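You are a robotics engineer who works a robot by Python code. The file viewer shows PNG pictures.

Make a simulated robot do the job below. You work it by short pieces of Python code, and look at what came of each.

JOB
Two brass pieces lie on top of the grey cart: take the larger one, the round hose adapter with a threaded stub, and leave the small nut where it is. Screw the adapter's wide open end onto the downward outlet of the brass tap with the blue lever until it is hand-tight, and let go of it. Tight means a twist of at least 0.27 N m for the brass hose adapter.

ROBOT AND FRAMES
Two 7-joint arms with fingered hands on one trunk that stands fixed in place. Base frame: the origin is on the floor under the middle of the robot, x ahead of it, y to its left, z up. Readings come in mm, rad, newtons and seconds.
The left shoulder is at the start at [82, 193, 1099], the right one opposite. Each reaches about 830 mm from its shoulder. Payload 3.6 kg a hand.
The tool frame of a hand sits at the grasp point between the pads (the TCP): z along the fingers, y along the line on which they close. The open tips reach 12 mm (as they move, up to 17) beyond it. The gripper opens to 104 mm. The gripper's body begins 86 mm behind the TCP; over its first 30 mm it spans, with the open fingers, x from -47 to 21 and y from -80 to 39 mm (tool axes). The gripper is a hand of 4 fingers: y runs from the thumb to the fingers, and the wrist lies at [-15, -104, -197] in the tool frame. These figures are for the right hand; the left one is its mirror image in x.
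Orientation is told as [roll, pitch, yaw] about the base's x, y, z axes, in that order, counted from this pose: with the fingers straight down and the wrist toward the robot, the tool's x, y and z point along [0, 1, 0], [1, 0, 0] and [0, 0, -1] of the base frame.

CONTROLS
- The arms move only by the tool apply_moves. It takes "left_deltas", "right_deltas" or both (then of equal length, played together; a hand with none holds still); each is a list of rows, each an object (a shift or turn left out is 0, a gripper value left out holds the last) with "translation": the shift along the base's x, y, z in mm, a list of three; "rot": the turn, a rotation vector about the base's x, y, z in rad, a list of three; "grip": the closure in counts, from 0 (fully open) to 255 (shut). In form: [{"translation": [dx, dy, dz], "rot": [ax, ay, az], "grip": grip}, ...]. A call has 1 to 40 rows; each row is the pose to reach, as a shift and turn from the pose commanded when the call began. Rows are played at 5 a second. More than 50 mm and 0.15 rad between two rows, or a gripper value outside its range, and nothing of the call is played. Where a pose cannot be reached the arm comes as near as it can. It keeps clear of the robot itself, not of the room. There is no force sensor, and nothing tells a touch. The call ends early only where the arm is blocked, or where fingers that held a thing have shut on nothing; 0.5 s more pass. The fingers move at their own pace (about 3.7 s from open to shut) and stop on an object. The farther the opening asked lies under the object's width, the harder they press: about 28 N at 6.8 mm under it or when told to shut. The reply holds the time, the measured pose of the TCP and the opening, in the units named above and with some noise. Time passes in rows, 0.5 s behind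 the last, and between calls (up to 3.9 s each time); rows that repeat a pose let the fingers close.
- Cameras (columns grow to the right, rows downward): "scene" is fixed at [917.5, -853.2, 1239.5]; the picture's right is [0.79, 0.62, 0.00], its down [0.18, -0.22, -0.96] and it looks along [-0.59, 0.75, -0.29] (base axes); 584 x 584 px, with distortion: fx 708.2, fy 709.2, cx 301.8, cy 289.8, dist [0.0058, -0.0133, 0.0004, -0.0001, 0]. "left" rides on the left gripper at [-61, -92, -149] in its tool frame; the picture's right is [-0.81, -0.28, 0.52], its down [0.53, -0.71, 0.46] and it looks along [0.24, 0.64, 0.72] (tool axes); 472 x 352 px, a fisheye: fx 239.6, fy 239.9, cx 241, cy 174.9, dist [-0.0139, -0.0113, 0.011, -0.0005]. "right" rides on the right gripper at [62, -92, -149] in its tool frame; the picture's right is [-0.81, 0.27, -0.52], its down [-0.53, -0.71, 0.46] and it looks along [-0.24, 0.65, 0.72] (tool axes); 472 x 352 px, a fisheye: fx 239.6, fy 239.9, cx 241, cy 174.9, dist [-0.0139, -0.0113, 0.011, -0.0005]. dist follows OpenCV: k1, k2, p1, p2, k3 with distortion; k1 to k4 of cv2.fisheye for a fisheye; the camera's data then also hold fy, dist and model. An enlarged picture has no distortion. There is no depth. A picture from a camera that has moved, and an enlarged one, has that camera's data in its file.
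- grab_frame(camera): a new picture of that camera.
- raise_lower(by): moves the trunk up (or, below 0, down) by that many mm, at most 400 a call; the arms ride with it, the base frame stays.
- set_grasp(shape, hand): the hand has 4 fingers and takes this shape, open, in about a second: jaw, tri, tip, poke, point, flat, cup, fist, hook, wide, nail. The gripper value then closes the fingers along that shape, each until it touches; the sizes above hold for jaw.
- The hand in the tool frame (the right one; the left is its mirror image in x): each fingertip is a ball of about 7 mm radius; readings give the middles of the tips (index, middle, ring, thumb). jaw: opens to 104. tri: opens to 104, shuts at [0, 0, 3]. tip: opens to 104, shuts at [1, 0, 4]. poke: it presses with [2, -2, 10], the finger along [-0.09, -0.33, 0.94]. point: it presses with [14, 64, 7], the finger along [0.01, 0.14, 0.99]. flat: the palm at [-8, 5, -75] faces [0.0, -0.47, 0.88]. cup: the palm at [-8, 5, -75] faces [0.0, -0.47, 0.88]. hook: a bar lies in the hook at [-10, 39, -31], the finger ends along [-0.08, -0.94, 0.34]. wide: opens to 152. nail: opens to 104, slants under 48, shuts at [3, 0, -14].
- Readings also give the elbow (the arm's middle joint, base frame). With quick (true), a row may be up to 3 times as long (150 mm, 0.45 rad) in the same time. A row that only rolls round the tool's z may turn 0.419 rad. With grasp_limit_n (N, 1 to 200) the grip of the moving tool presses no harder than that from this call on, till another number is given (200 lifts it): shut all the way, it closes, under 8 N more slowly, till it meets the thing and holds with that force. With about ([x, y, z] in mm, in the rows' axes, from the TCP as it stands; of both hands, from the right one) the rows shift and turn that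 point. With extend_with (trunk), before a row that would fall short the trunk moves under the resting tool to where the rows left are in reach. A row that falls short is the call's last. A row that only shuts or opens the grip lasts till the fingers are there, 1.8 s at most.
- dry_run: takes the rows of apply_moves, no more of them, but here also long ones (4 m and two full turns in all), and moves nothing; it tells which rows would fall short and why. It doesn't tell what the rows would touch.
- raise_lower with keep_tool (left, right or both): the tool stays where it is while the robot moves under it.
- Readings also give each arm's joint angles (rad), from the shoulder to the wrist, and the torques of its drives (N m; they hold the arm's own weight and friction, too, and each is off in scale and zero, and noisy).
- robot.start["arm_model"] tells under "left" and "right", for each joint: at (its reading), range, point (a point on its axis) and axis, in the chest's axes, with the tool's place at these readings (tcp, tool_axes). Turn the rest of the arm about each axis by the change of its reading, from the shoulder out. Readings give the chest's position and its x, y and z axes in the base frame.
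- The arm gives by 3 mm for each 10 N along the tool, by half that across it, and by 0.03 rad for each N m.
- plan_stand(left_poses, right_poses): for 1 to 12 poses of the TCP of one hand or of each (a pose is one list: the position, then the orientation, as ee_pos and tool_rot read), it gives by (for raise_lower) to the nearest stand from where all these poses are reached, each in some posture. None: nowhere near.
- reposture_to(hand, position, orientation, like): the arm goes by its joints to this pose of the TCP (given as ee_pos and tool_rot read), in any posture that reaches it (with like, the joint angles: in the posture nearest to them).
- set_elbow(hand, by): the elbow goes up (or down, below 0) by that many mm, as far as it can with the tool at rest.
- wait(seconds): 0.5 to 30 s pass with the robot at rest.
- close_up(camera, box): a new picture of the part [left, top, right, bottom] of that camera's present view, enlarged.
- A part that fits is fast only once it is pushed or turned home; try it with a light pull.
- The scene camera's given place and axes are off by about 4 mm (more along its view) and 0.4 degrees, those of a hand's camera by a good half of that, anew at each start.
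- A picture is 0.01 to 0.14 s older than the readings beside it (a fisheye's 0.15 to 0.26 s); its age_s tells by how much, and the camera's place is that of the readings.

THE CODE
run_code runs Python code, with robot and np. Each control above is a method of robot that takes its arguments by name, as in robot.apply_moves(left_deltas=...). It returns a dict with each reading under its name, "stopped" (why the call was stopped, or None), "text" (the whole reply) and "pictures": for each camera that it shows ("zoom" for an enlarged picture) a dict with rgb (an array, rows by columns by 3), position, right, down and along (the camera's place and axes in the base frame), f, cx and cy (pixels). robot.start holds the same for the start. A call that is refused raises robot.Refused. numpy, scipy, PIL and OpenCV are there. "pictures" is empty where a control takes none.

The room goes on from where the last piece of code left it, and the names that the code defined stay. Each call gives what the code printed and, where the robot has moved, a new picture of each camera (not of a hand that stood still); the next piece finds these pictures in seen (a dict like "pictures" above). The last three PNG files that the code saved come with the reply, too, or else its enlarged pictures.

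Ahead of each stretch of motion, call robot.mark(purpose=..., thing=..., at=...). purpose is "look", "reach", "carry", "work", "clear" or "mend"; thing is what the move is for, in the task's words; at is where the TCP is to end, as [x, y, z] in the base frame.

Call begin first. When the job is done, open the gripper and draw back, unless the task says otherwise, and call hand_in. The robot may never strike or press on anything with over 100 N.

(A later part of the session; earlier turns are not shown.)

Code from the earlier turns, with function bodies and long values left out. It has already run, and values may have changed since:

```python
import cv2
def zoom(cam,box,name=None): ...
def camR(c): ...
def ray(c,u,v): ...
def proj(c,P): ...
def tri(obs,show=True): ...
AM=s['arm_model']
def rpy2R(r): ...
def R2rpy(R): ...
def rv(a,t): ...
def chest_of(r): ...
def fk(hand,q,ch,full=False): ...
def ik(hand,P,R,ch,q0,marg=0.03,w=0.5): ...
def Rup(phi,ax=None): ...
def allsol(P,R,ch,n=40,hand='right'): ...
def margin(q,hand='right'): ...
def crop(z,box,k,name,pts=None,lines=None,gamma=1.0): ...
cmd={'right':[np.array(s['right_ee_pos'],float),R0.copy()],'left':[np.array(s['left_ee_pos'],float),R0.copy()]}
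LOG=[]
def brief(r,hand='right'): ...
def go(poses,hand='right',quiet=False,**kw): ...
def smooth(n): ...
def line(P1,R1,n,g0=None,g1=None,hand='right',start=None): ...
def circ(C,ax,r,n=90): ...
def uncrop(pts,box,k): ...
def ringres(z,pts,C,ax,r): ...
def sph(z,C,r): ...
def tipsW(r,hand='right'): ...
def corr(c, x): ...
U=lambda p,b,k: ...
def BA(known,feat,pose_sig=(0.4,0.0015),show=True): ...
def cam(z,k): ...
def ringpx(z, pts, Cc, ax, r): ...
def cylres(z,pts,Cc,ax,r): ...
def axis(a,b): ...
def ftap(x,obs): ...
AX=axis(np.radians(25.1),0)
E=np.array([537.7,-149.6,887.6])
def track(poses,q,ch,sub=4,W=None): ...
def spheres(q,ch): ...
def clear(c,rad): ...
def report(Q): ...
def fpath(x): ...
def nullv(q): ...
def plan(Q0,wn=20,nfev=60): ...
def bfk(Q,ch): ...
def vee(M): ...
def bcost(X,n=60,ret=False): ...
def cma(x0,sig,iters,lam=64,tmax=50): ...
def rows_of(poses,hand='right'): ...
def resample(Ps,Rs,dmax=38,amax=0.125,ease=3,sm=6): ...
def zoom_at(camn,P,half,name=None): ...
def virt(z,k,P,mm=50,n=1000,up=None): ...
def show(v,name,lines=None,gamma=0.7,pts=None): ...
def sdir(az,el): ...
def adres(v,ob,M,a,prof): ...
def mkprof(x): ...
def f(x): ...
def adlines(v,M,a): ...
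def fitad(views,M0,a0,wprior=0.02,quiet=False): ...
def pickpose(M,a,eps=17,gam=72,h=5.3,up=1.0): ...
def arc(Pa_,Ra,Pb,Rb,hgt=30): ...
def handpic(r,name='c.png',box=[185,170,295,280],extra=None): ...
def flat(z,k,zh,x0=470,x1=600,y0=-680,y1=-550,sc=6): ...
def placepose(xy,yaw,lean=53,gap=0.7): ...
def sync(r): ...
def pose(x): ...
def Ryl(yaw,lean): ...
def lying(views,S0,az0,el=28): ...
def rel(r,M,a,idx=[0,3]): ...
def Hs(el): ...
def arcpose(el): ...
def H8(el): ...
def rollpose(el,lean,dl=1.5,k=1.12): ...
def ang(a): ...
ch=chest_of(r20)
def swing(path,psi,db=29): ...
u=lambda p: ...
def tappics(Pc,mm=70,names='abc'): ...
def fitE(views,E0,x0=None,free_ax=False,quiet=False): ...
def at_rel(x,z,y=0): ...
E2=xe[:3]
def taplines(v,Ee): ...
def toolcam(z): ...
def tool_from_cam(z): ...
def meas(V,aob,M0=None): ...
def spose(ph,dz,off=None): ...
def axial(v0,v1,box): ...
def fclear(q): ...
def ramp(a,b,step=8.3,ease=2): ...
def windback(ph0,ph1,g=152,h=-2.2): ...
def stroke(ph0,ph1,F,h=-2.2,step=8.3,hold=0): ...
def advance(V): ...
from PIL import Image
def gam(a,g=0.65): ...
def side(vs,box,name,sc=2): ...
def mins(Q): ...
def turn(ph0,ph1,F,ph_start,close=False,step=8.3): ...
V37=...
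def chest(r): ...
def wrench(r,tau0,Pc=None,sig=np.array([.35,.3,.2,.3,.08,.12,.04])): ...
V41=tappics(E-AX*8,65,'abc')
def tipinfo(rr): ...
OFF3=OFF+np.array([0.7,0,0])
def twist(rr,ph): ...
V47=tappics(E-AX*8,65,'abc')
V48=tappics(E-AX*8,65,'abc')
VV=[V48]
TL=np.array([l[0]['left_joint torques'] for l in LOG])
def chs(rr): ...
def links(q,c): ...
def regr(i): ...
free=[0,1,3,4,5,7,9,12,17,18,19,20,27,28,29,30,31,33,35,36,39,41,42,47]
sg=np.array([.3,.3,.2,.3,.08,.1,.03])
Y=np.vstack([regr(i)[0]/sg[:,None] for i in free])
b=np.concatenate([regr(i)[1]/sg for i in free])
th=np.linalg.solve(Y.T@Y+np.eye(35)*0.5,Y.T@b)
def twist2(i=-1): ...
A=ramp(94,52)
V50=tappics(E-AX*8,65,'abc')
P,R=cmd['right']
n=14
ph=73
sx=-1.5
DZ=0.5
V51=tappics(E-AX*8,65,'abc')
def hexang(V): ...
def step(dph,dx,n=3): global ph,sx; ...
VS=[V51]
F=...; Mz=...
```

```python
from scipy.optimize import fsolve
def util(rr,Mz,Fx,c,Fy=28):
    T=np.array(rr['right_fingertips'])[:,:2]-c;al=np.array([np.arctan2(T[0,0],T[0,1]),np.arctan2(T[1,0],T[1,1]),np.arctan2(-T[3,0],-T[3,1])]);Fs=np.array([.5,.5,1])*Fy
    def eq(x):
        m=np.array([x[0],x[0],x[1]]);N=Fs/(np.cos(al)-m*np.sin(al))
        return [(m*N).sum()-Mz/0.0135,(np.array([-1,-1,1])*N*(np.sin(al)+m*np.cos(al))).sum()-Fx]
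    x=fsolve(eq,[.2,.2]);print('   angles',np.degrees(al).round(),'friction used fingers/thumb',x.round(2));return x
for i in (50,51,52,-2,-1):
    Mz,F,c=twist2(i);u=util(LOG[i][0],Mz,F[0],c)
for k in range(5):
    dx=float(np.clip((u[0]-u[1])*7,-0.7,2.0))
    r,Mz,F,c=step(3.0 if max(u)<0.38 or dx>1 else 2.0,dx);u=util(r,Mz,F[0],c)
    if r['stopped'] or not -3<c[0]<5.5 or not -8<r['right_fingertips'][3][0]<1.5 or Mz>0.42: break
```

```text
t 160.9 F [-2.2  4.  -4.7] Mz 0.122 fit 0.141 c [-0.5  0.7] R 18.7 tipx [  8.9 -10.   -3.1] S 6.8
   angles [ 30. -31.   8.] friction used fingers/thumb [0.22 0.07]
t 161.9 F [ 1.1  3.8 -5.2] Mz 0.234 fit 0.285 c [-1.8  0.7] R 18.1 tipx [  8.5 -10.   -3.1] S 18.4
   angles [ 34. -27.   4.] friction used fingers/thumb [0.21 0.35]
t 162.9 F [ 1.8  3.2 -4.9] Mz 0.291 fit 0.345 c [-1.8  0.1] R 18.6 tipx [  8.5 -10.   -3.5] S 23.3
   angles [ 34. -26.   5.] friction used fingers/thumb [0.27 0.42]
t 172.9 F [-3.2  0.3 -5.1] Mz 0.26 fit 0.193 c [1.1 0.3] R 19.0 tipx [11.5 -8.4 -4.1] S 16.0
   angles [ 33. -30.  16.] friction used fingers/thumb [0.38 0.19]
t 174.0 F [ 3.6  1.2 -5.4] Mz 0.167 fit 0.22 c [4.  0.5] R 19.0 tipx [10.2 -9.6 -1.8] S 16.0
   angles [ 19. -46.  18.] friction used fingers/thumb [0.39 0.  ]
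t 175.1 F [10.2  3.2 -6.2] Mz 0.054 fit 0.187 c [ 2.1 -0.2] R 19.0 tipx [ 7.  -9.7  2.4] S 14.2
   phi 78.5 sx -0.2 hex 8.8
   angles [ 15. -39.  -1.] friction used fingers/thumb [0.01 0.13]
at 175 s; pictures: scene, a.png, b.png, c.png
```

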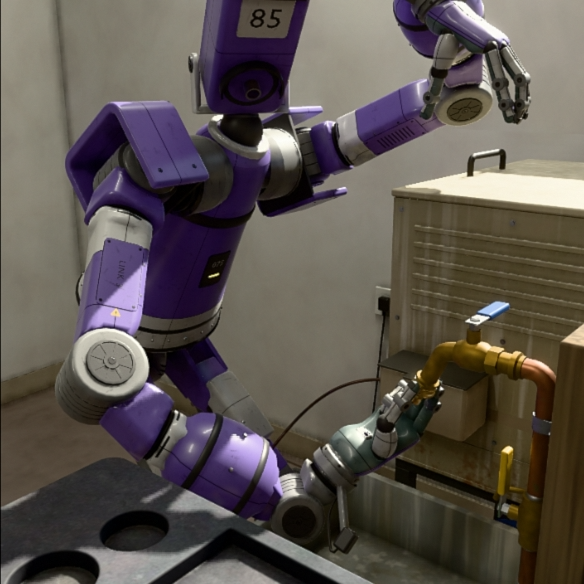

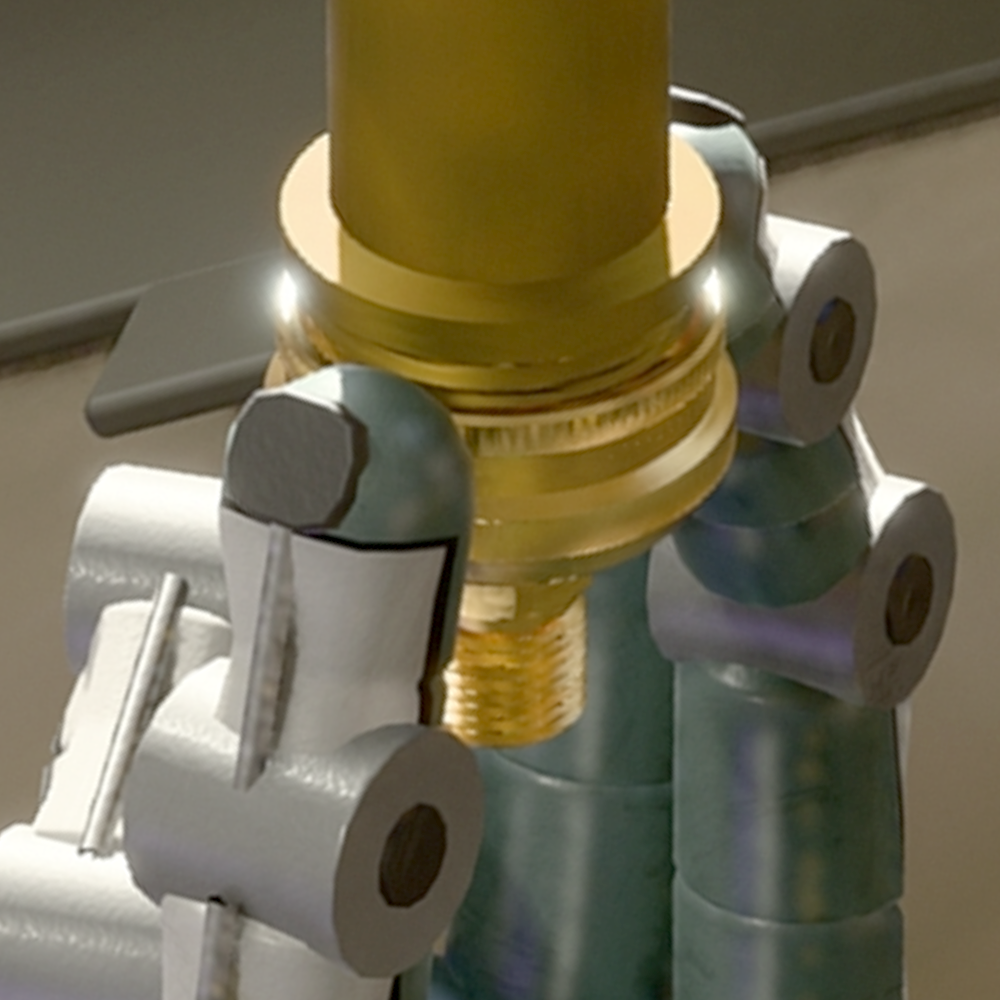

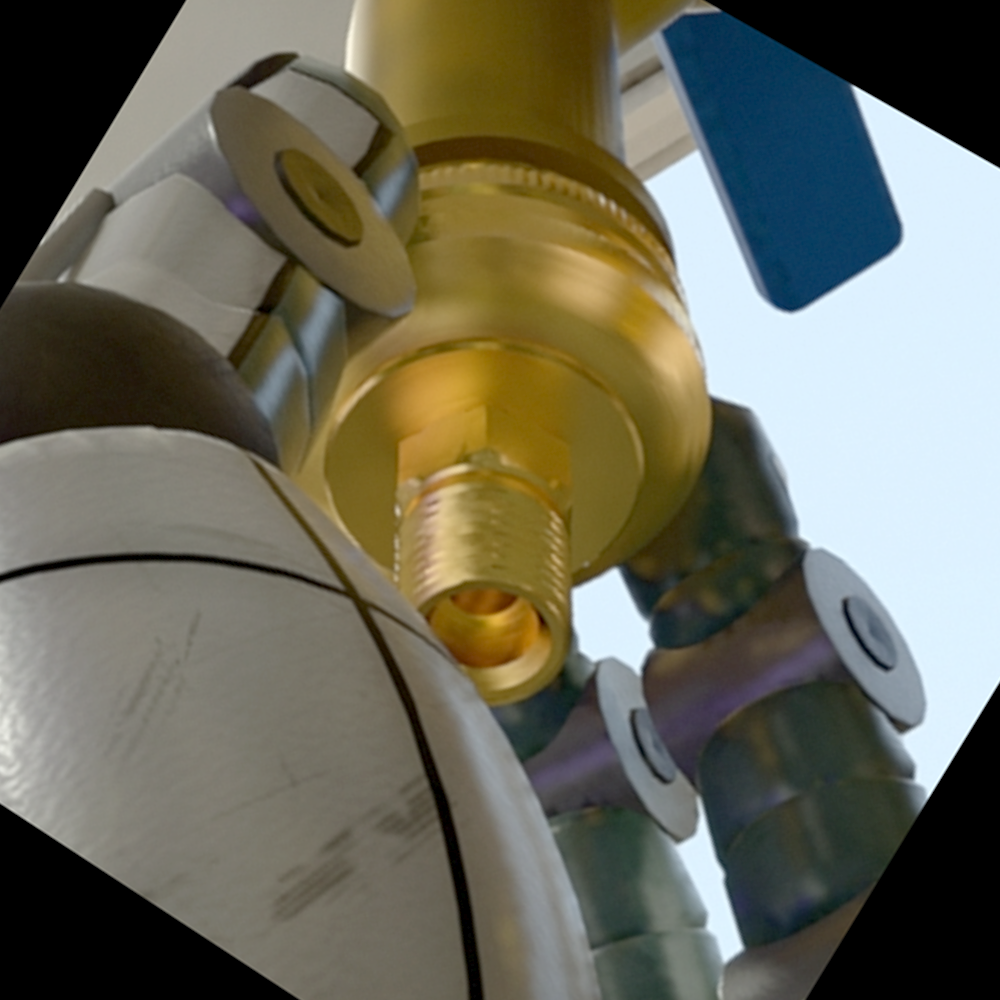

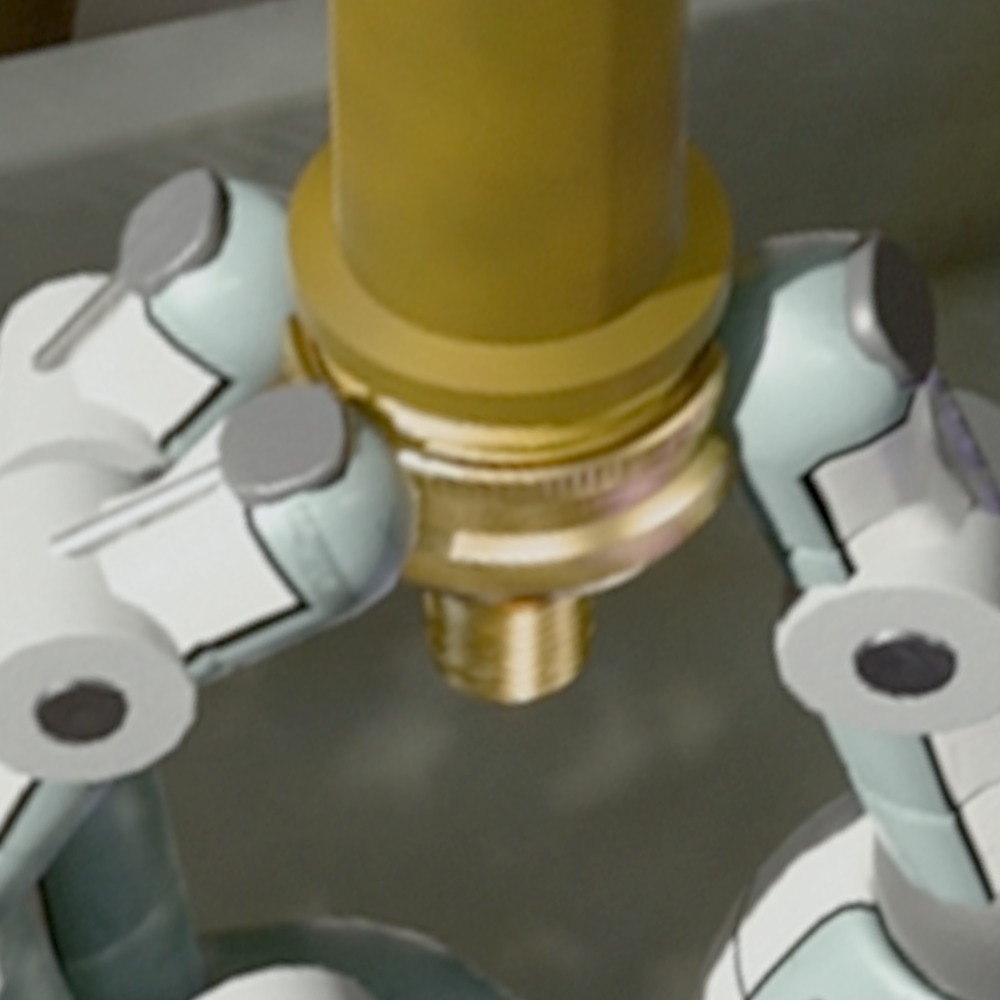

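```python
Qx=track([spose(a,DZ,OFF3) for a in (85,95,100,105,110)],np.array(r['right_joint angles']),ch);print(Qx[-1].round(2),mins(Qx))
for k in range(8):
    dx=float(np.clip((u[0]-u[1])*4,-0.8,0.8))
    r,Mz,F,c=step(3.5 if max(u)<0.3 else 2.0,dx);u=util(r,Mz,F[0],c)
    if r['stopped'] or not -3<c[0]<5.5 or not -8<r['right_fingertips'][3][0]<5 or Mz>0.42 or ph>99: break
```

```text
[ 1.29  0.55 -1.45  0.93 -2.45 -1.77  1.36  0.  ] {'cart': (-3, 0), 'post': (105, 4), 'riser': (41, 4), 'tapbody': (20, 0), 'lever': (80, 0), 'cooler': (181, 0), 'cbox': (127, 0), 'lhand': (282, 4), 'torso': (169, 4), 'head': (327, 4), 'tubN': (106, 0), 'tubF': (102, 4), 'tubL': (210, 0), 'tubR': (52, 4), 'spout': (-23, 4)}
t 176.0 F [ 9.2  3.  -4.9] Mz 0.007 fit 0.107 c [ 2.1 -0.1] R 18.8 tipx [  7.  -10.5   0.6] S 9.7
   phi 82.0 sx -0.7 hex 8.5
   angles [ 15. -42.   5.] friction used fingers/thumb [ 0.03 -0.02]
t 176.8 F [ 9.4  1.4 -5.1] Mz 0.02 fit 0.11 c [ 1.3 -0.2] R 18.4 tipx [  7.5 -10.5  -0.6] S 10.9
   phi 85.5 sx -0.5 hex 8.6
   angles [ 20. -40.   6.] friction used fingers/thumb [0.02 0.03]
t 177.7 F [ 6.9  0.9 -6.1] Mz 0.071 fit 0.137 c [1.9 0.1] R 18.5 tipx [  8.3 -10.5  -2.6] S 12.2
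   phi 89.0 sx -0.5 hex 8.4
   angles [ 20. -42.  14.] friction used fingers/thumb [ 0.18 -0.02]
t 178.6 F [ 8.4  2.8 -5.6] Mz 0.083 fit 0.187 c [ 2.  -0.3] R 18.9 tipx [  8.3 -10.5  -3.1] S 14.5
   phi 92.5 sx 0.3 hex 8.3
   angles [ 20. -41.  16.] friction used fingers/thumb [0.18 0.01]
t 179.4 F [ 9.4 -1.4 -4.9] Mz 0.079 fit 0.124 c [ 1.9 -0.1] R 18.7 tipx [ 8.3 -8.9 -4.3] S 15.2
   phi 96.0 sx 1.0 hex 8.5
   angles [ 20. -35.  19.] friction used fingers/thumb [0.17 0.02]
t 180.2 F [11.5  0.3 -6.7] Mz 0.096 fit 0.164 c [ 1.2 -0.1] R 18.5 tipx [  9.3 -10.1  -4.3] S 18.6
   phi 99.5 sx 1.6 hex 2.6
   angles [ 26. -38.  17.] friction used fingers/thumb [0.12 0.11]
at 180 s; pictures: scene, right, a.png, b.png, c.png
```

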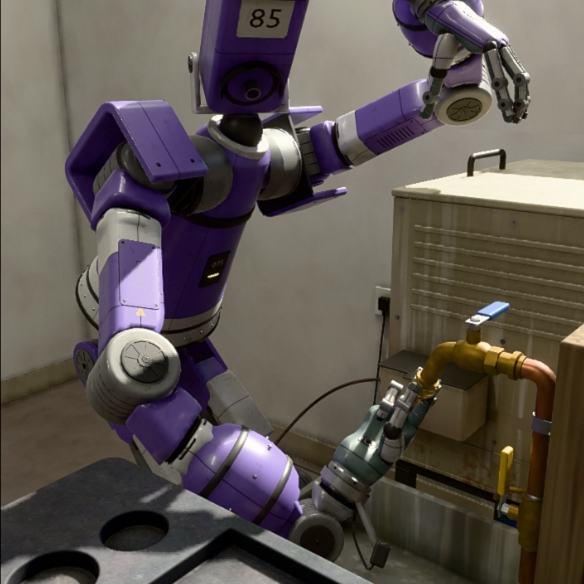

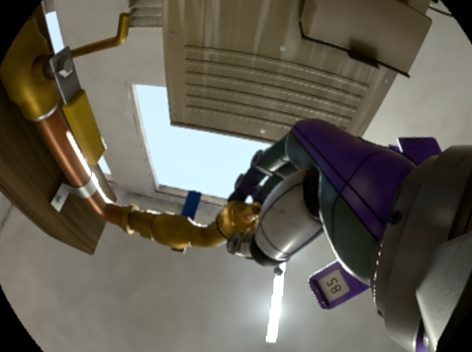

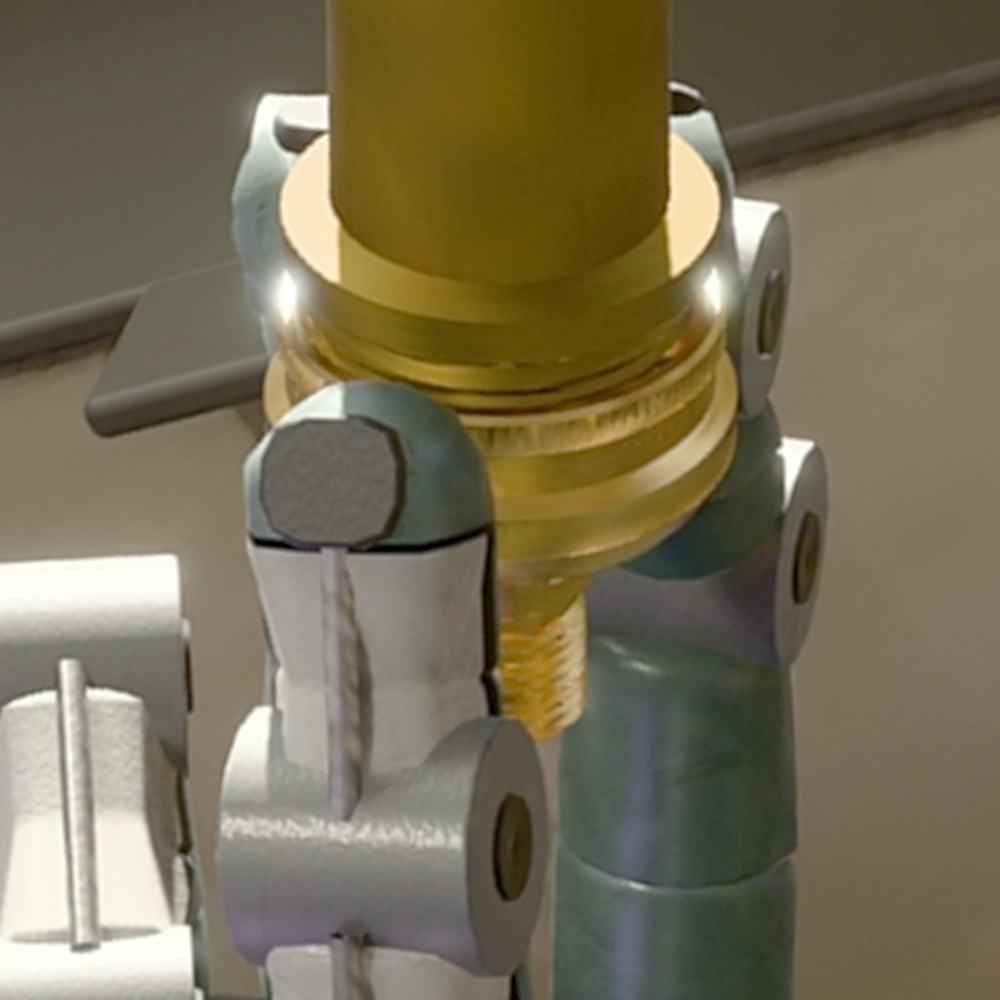

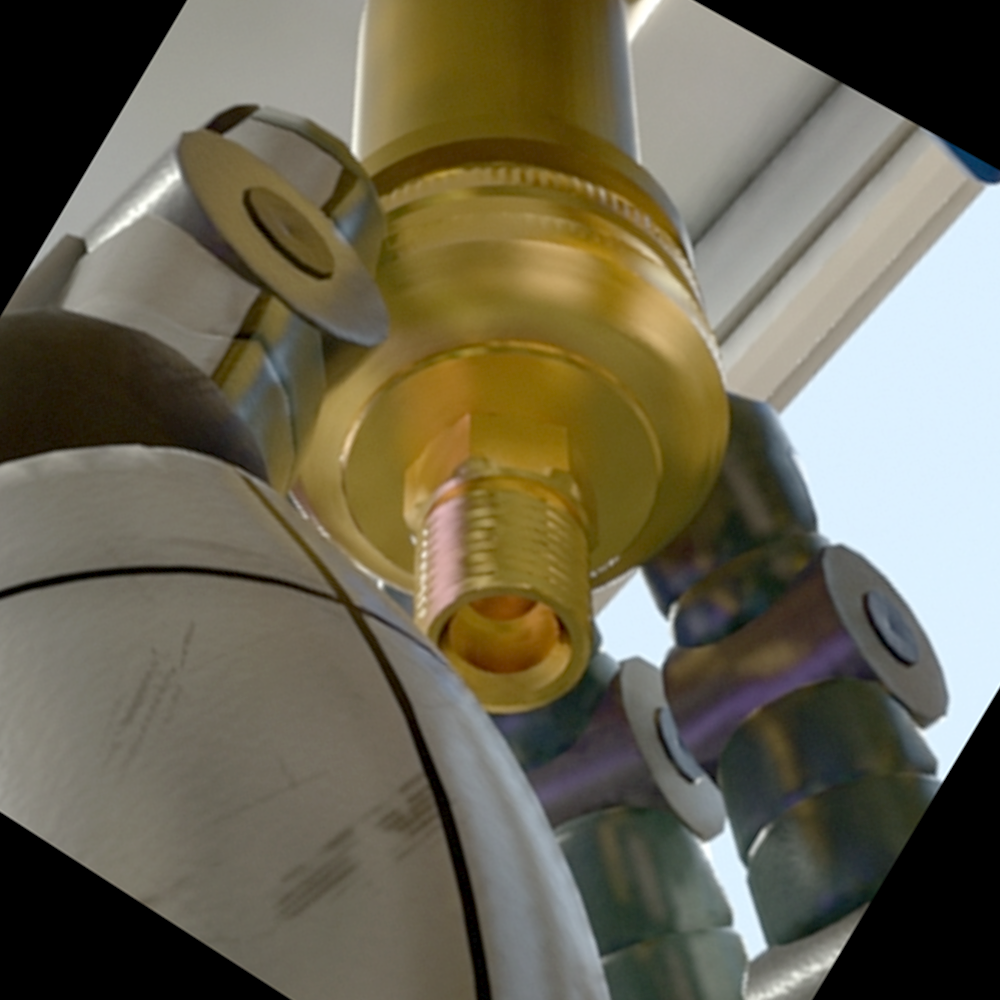

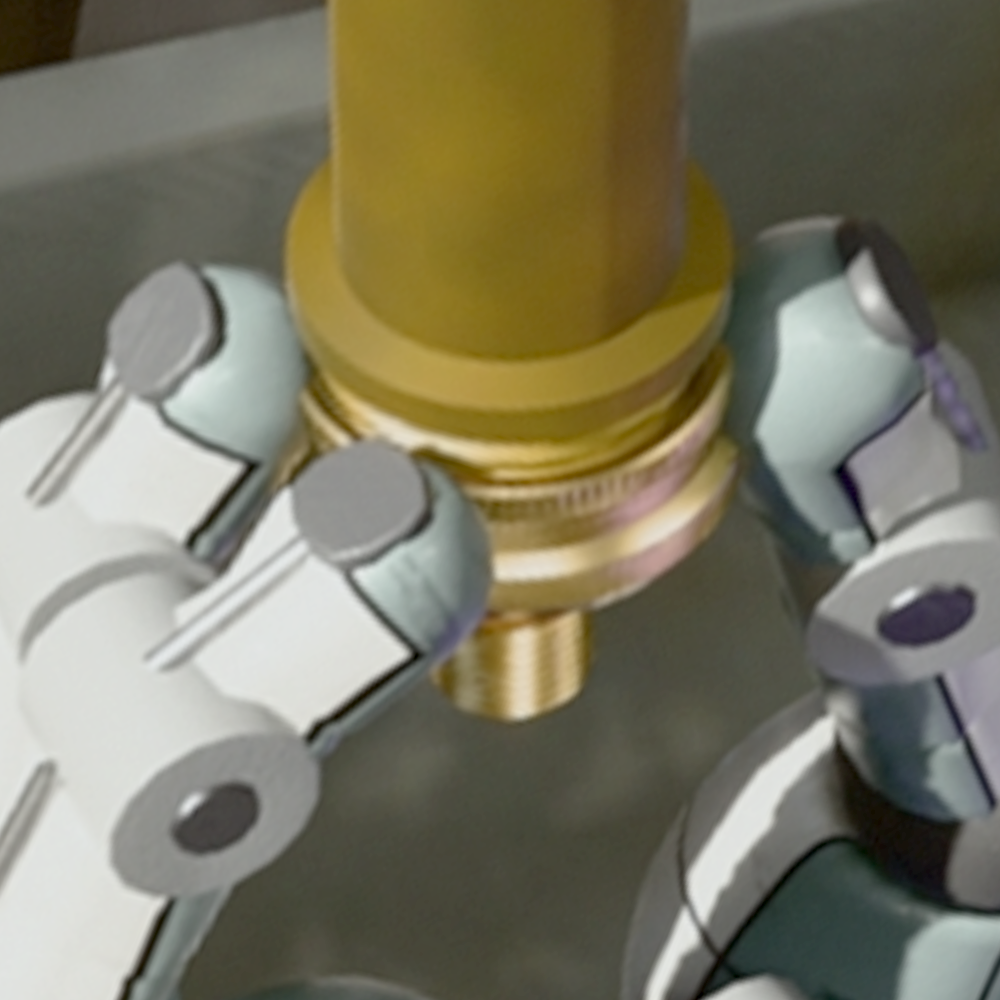

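```python
for k in range(6):
    dx=float(np.clip(-(F[0]-0.5)/2.8*0.7,-2.2,0.8))
    r,Mz,F,c=step(2.0,dx)
    if r['stopped'] or not -3<c[0]<4.5 or not -8<r['right_fingertips'][3][0]<1 or Mz>0.42 or ph>110: break
side([VS[1][1],VS[-2][1],VS[-1][1]],(250,100,850,800),'c.png',sc=1.1)
```

```text
t 181.0 F [ 6.2 -0.4 -6.9] Mz 0.232 fit 0.22 c [ 1.5 -0.1] R 18.7 tipx [ 10.4 -10.1  -3.3] S 23.4
   phi 101.5 sx -0.6 hex 7.0
t 181.8 F [ 5.8  1.8 -7.1] Mz 0.236 fit 0.335 c [ 1.5 -0.1] R 18.7 tipx [ 10.4 -10.1  -3.3] S 23.3
   phi 103.5 sx -2.0 hex 1.5
t 182.8 F [ 3.  -0.3 -6.5] Mz 0.284 fit 0.345 c [3.2 0.4] R 18.3 tipx [ 11.4 -10.2  -3.2] S 24.0
   phi 105.5 sx -3.4 hex 1.6
t 183.6 F [13.6  0.2 -6.9] Mz 0.044 fit 0.154 c [ 6.8 -0.2] R 18.4 tipx [10.5 -9.2 -1.2] S 16.9
   phi 107.5 sx -4.0 hex 8.7
at 184 s; pictures: scene, right, a.png, b.png, c.png
```

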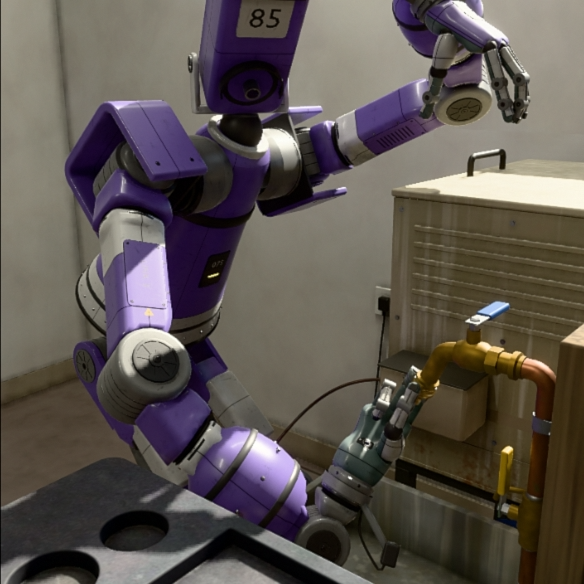

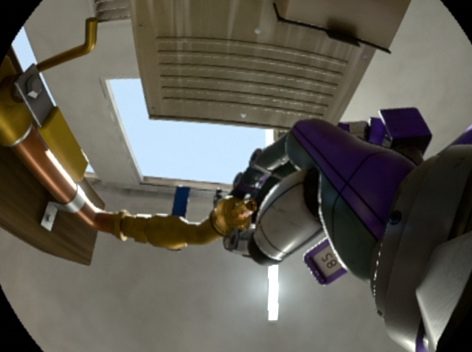

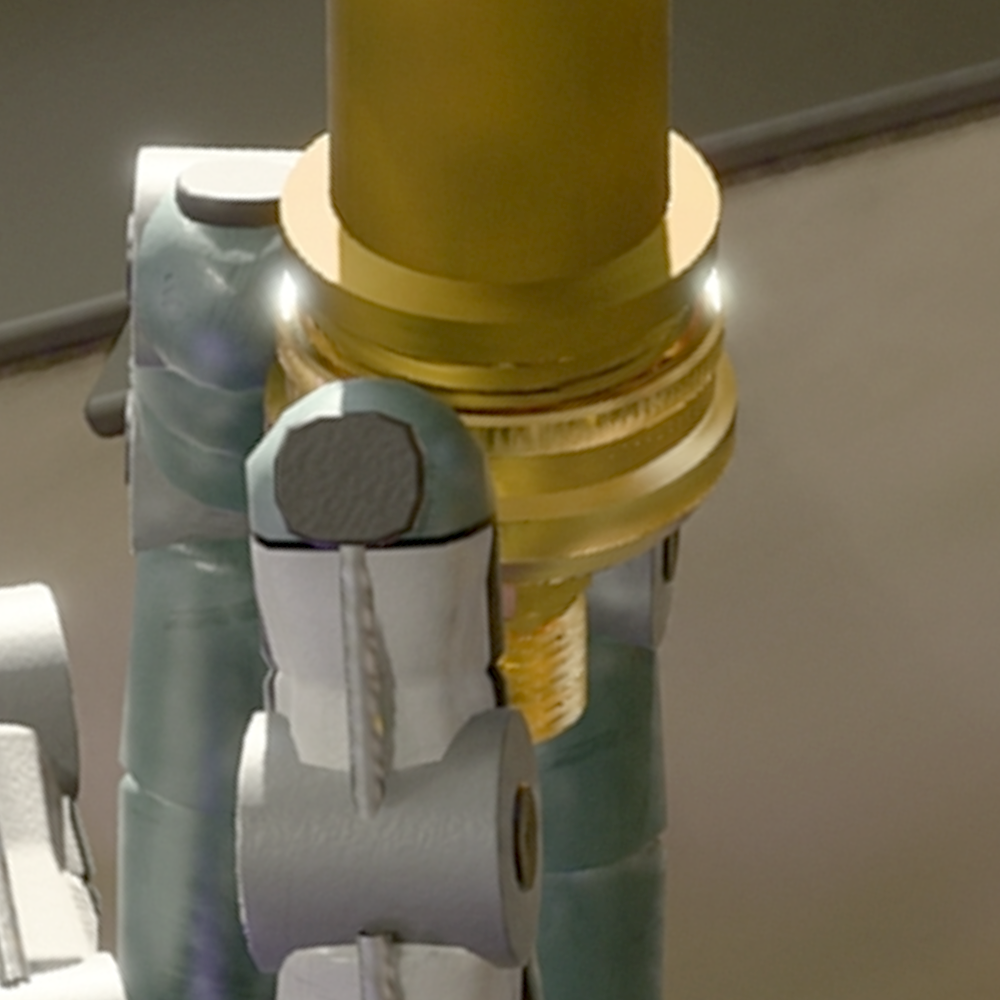

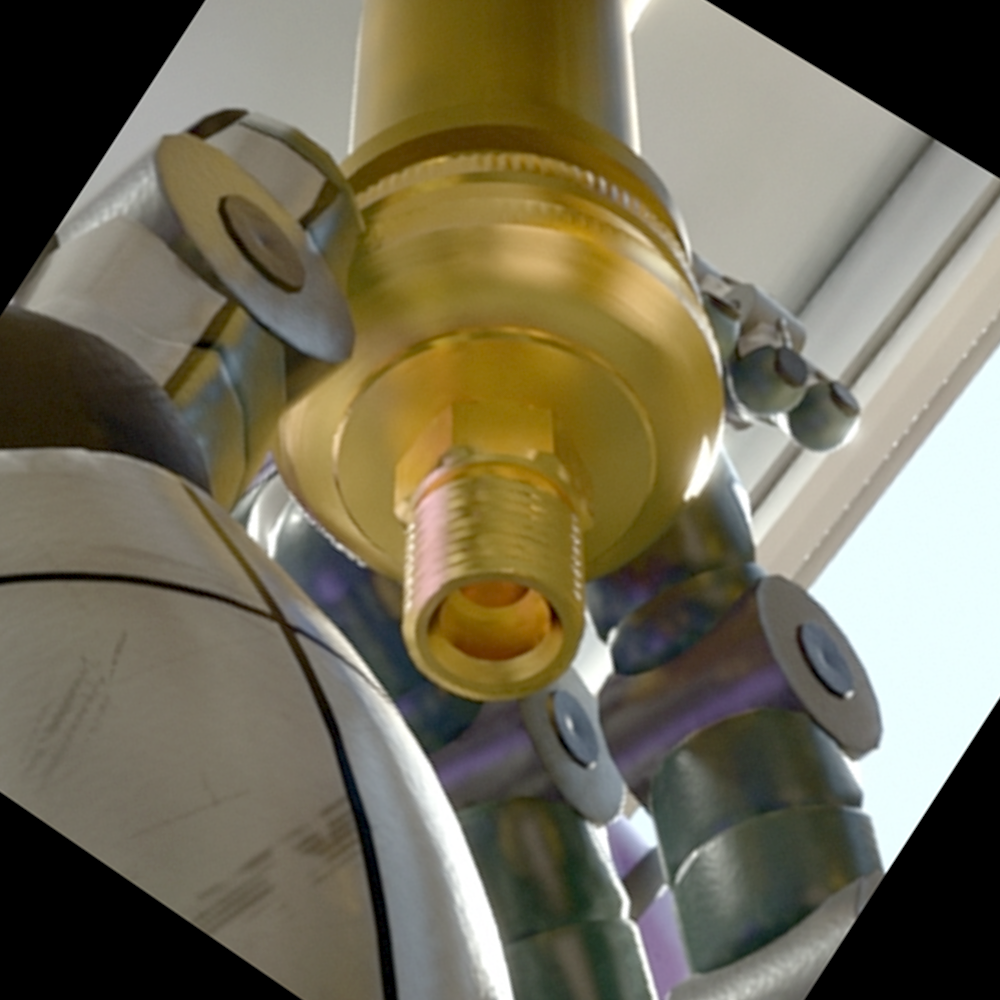

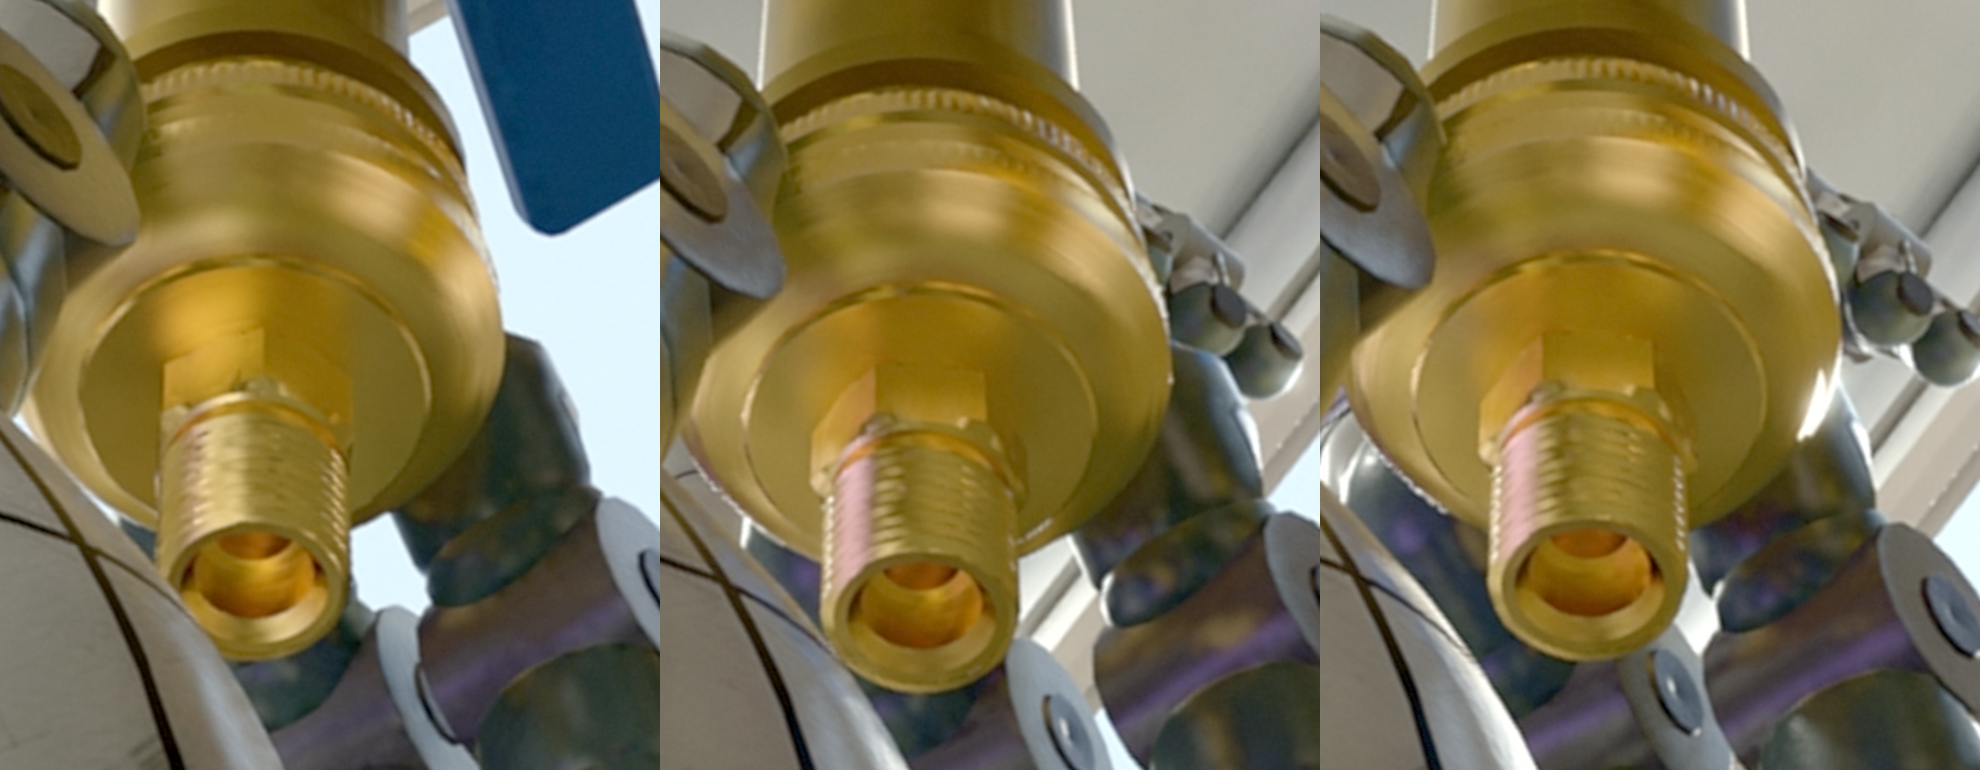

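```python
def retreat(end,ph1,n=12):
    P0=spose(ph,DZ+2,OFF3)[0];C1=P0-AX*60;C2=(P0-AX*65+np.array(end))/2;out=[]
    for k,s in enumerate(smooth(n)):
        Pk=(1-s)**3*P0+3*s*(1-s)**2*C1+3*s*s*(1-s)*C2+s**3*np.array(end)
        out.append((Pk,Rup(np.radians(ph+(ph1-ph)*s)),max(0,130-14*(k+1))))
    return [(P0,Rup(np.radians(ph)),130)]+out
q0=np.array(r['right_joint angles'])
for end,p1 in (([450,-110,830],107),([450,-110,830],80),([440,-90,835],90),([495,-150,800],107),([460,-100,815],95),([450,-150,830],40)):
    ps=retreat(end,p1);Q=track(ps,q0,ch);m=mins(Q[3:]);print(end,p1,Q[-1].round(2),{k:v for k,v in m.items() if v[0]<70})
```

```text
[450, -110, 830] 107 [ 1.12  0.56 -1.5   1.08 -2.54 -1.76  1.08  0.  ] {'cart': (16, 0), 'riser': (55, 0), 'tapbody': (43, 0), 'tubN': (21, 9), 'tubR': (29, 2), 'spout': (0, 0)}
[450, -110, 830] 80 [ 1.    0.68 -1.41  1.36 -2.44 -1.43  0.61  0.  ] {'cart': (10, 2), 'riser': (62, 0), 'tapbody': (43, 0), 'tubN': (4, 9), 'tubR': (33, 2), 'spout': (0, 0)}
[440, -90, 835] 90 [ 1.04  0.64 -1.45  1.33 -2.49 -1.49  0.74  0.  ] {'cart': (13, 2), 'riser': (59, 0), 'tapbody': (43, 0), 'cbox': (62, 9), 'tubN': (4, 9), 'tubR': (35, 2), 'spout': (0, 0)}
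[495, -150, 800] 107 [ 1.07  0.31 -1.04  0.49 -2.83 -1.98  1.46  0.78] {'cart': (18, 0), 'riser': (54, 0), 'tapbody': (43, 0), 'tubN': (29, 9), 'tubR': (6, 9), 'spout': (0, 0)}
[460, -100, 815] 95 [ 1.08  0.54 -1.47  1.09 -2.51 -1.64  0.91  0.  ] {'cart': (14, 0), 'riser': (57, 0), 'tapbody': (43, 0), 'tubN': (10, 9), 'tubR': (30, 2), 'spout': (0, 0)}
[450, -150, 830] 40 [ 0.78  0.76 -1.21  1.61 -2.15 -1.21 -0.13  0.  ] {'cart': (2, 2), 'tapbody': (43, 0), 'tubN': (17, 5), 'tubR': (38, 2), 'spout': (0, 0)}
at 184 s; pictures: none, as the robot has not moved
```

```python
def retreat(end,ph1,n=12):
    P0=spose(ph,DZ+2,OFF3)[0];C1=P0-AX*58;C2=P0+np.array([-50,5,-45.]);out=[]
    for k,s in enumerate(smooth(n)):
        Pk=(1-s)**3*P0+3*s*(1-s)**2*C1+3*s*s*(1-s)*C2+s**3*np.array(end)
        out.append((Pk,Rup(np.radians(ph+(ph1-ph)*s)),max(0,130-14*(k+1))))
    return [(P0,Rup(np.radians(ph)),130)]+out
for end,p1 in (([425,-120,875],100),([420,-110,880],90)):
    ps=retreat(end,p1);Q=track(ps,q0,ch);m=mins(Q[3:]);print(end,p1,Q[-1].round(2),{k:v for k,v in m.items() if v[0]<70})
ps=retreat([425,-120,875],100)
for P_,R_,g_ in ps: print((R_.T@(E2-AX*23-P_)).round(),'stub end in tool frame; grip',g_)
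print(robot.dry_run(right_deltas=rows_of(ps))['text'])
```

```text
[425, -120, 875] 100 [ 1.08  0.77 -1.48  1.48 -2.52 -1.55  0.88  0.  ] {'cart': (3, 7), 'riser': (56, 0), 'tapbody': (41, 0), 'tubN': (34, 8), 'tubR': (31, 2), 'spout': (-2, 0)}
[420, -110, 880] 90 [ 1.03  0.81 -1.44  1.6  -2.47 -1.41  0.68  0.  ] {'cart': (3, 5), 'riser': (59, 0), 'tapbody': (41, 0), 'tubN': (36, 6), 'tubR': (33, 2), 'spout': (-2, 0)}
[ -0.  -0. -25.] stub end in tool frame; grip 130
[ -0.  -0. -21.] stub end in tool frame; grip 116
[  0.  -1. -13.] stub end in tool frame; grip 102
[ 2. -1. -1.] stub end in tool frame; grip 88
[ 5. -3. 10.] stub end in tool frame; grip 74
[11. -6. 20.] stub end in tool frame; grip 60
[ 20. -11.  28.] stub end in tool frame; grip 46
[ 32. -17.  33.] stub end in tool frame; grip 32
[ 47. -25.  35.] stub end in tool frame; grip 18
[ 62. -32.  36.] stub end in tool frame; grip 4
[ 76. -39.  36.] stub end in tool frame; grip 0
[ 86. -44.  36.] stub end in tool frame; grip 0
[ 90. -46.  36.] stub end in tool frame; grip 0
every row is in reach
right fingertips at the last pose, as now bent (base frame): [[432.0, -101.0, 876.0], [416.0, -112.0, 881.0], [375.0, -129.0, 825.0], [427.0, -137.0, 876.0]]
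at 184 s; pictures: scene
```

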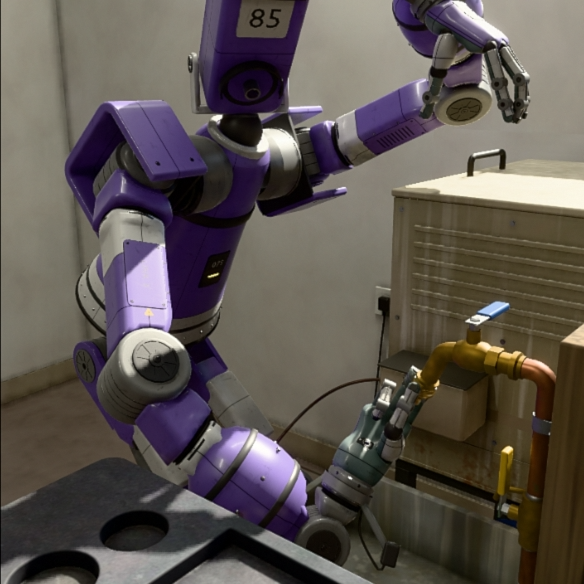

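```python
robot.mark(purpose='clear',thing='brass hose adapter',at=[425.,-120.,875.])
r=go(ps)
V60=tappics(E-AX*8,65,'abc');print('hex',hexang(V60),axial(V50[0],V60[0],(340,425,660,490)))
now=robot.grab_frame(camera='scene')['pictures']['scene']['rgb'];st=robot.start['pictures']['scene']['rgb']
Image.fromarray(np.hstack([cv2.resize(a[270:584,380:584],None,fx=3,fy=3,interpolation=cv2.INTER_CUBIC) for a in (st,now)])).save('b.png')
ims=[]
for cam in ('scene','left'):
    try:
        z=zoom_at(cam,np.array([642,-694,828.]),60 if cam=='scene' else 25);ims.append(cv2.resize(gam(z['rgb']),(600,600)))
    except Exception as e: print(cam,e)
if ims: Image.fromarray(np.hstack(ims)).save('c.png')
```

```text
t 186.6 stop None pos [426.0, -120.2, 875.2] rot [-2.708, -0.077, 1.726] open 96.7
  q [1.077, 0.77, -1.466, 1.478, -2.52, -1.546, 0.885] tau [7.2, 5.44, 4.49, 4.37, 0.0, -0.94, 0.0] elb [201.4, -390.8, 887.1] chest [65.1, -1.0, 1109.0]
  tips [[9.8, 58.3, 4.0], [-9.2, 59.7, 5.0], [-25.2, -6.8, -54.8], [-0.1, -59.1, 0.9]]
  err(tool) [ 0.774 -0.339  0.605] [ 0.004  0.001 -0.001]
hex 8.6 (np.float64(0.0), np.float64(0.0), 0.97)
scene 'str' object is not callable
left 'str' object is not callable
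at 189 s; pictures: scene, right, a.png, c.png, b.png
```

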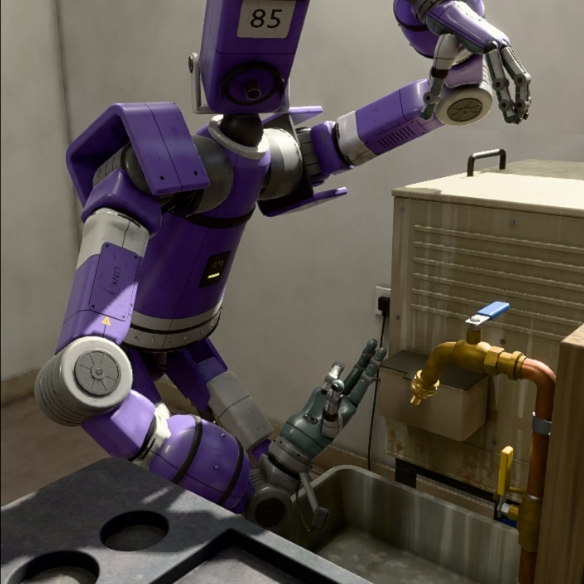

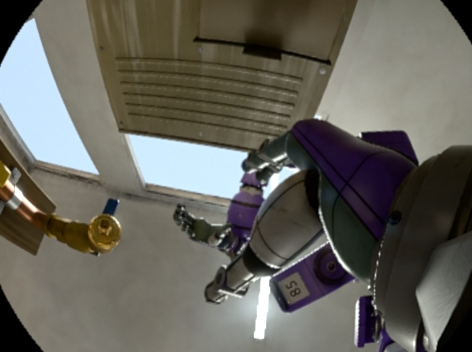

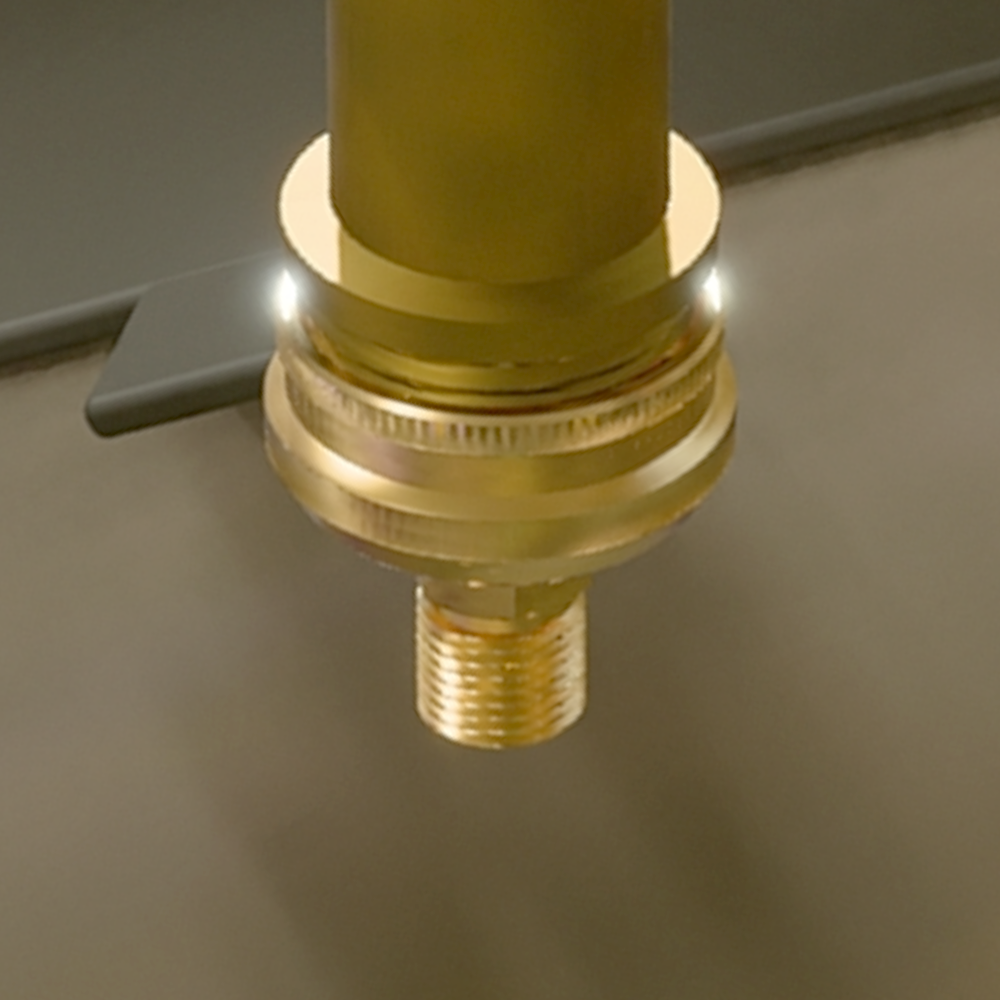

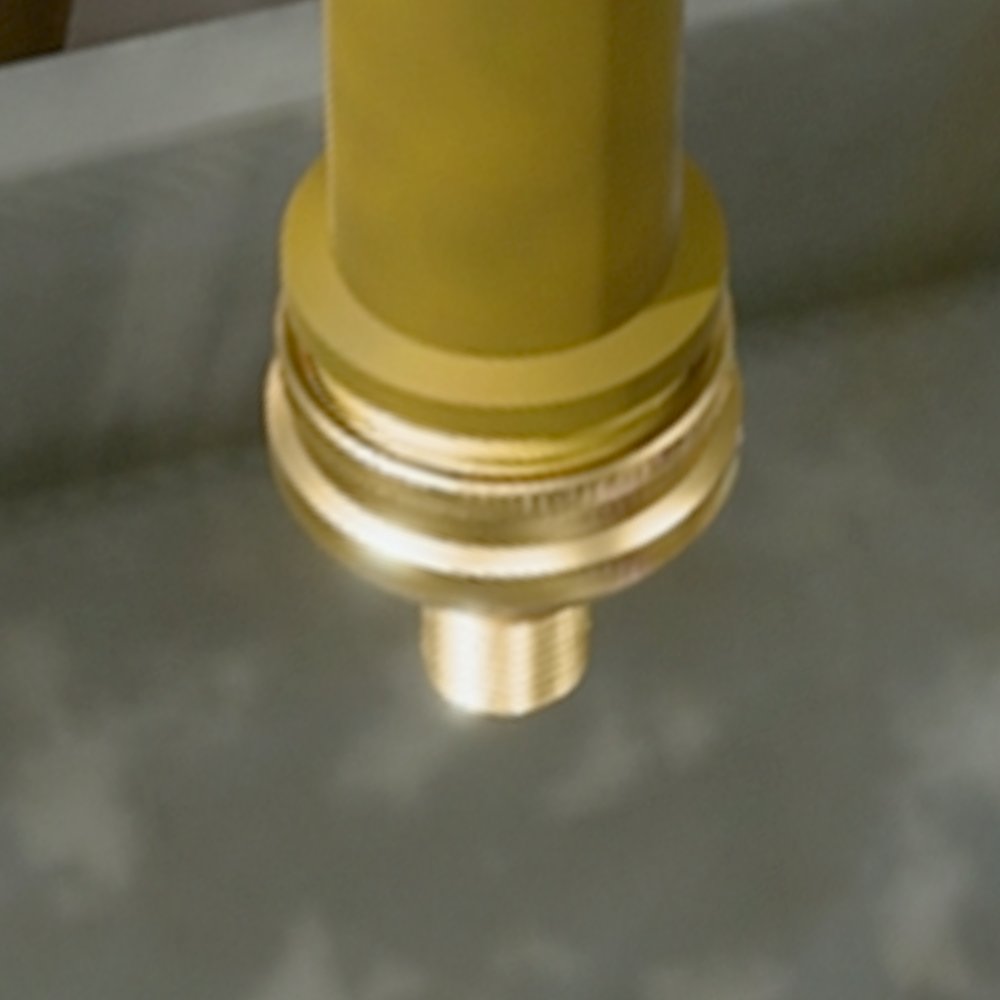

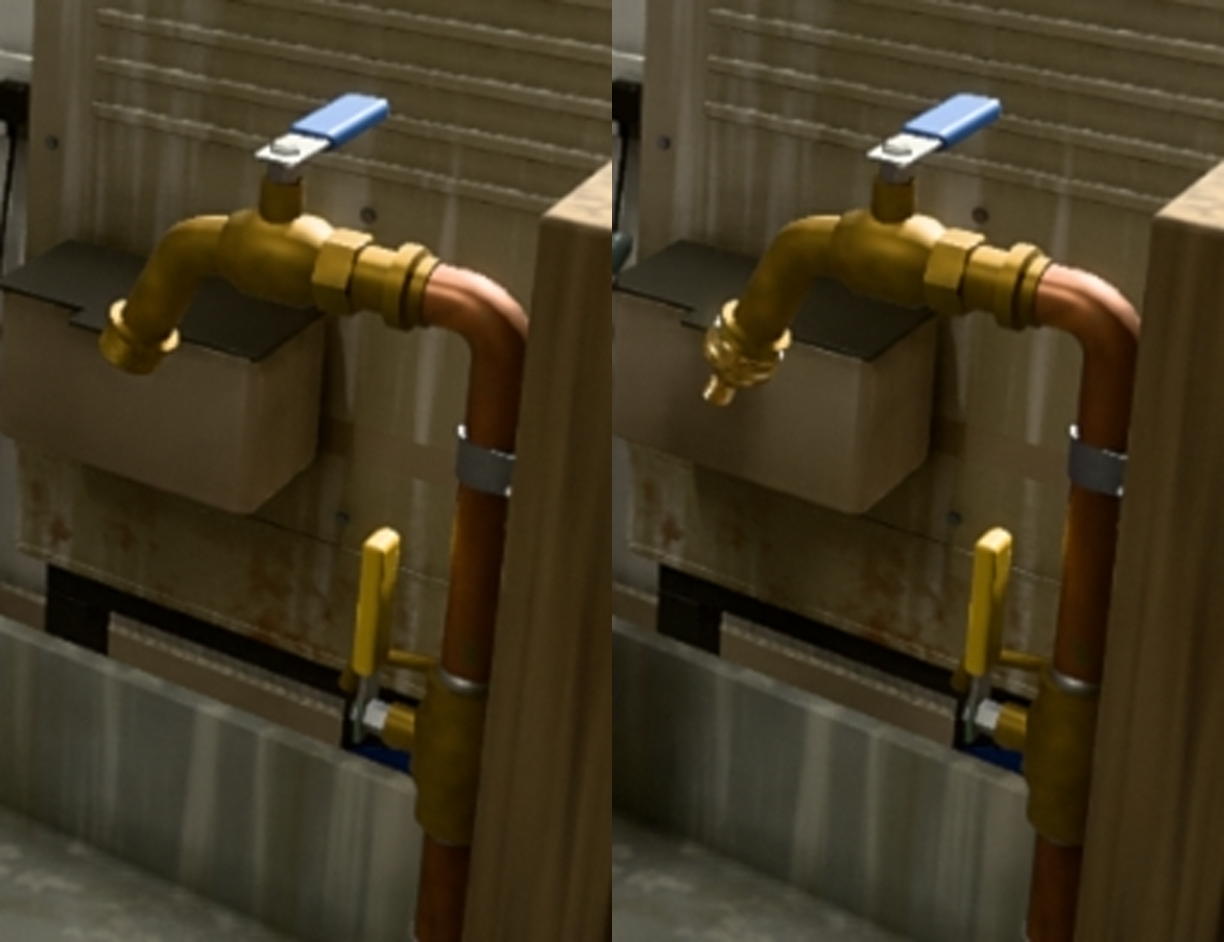

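Request:
hand_in()

```text
Handed in.
```

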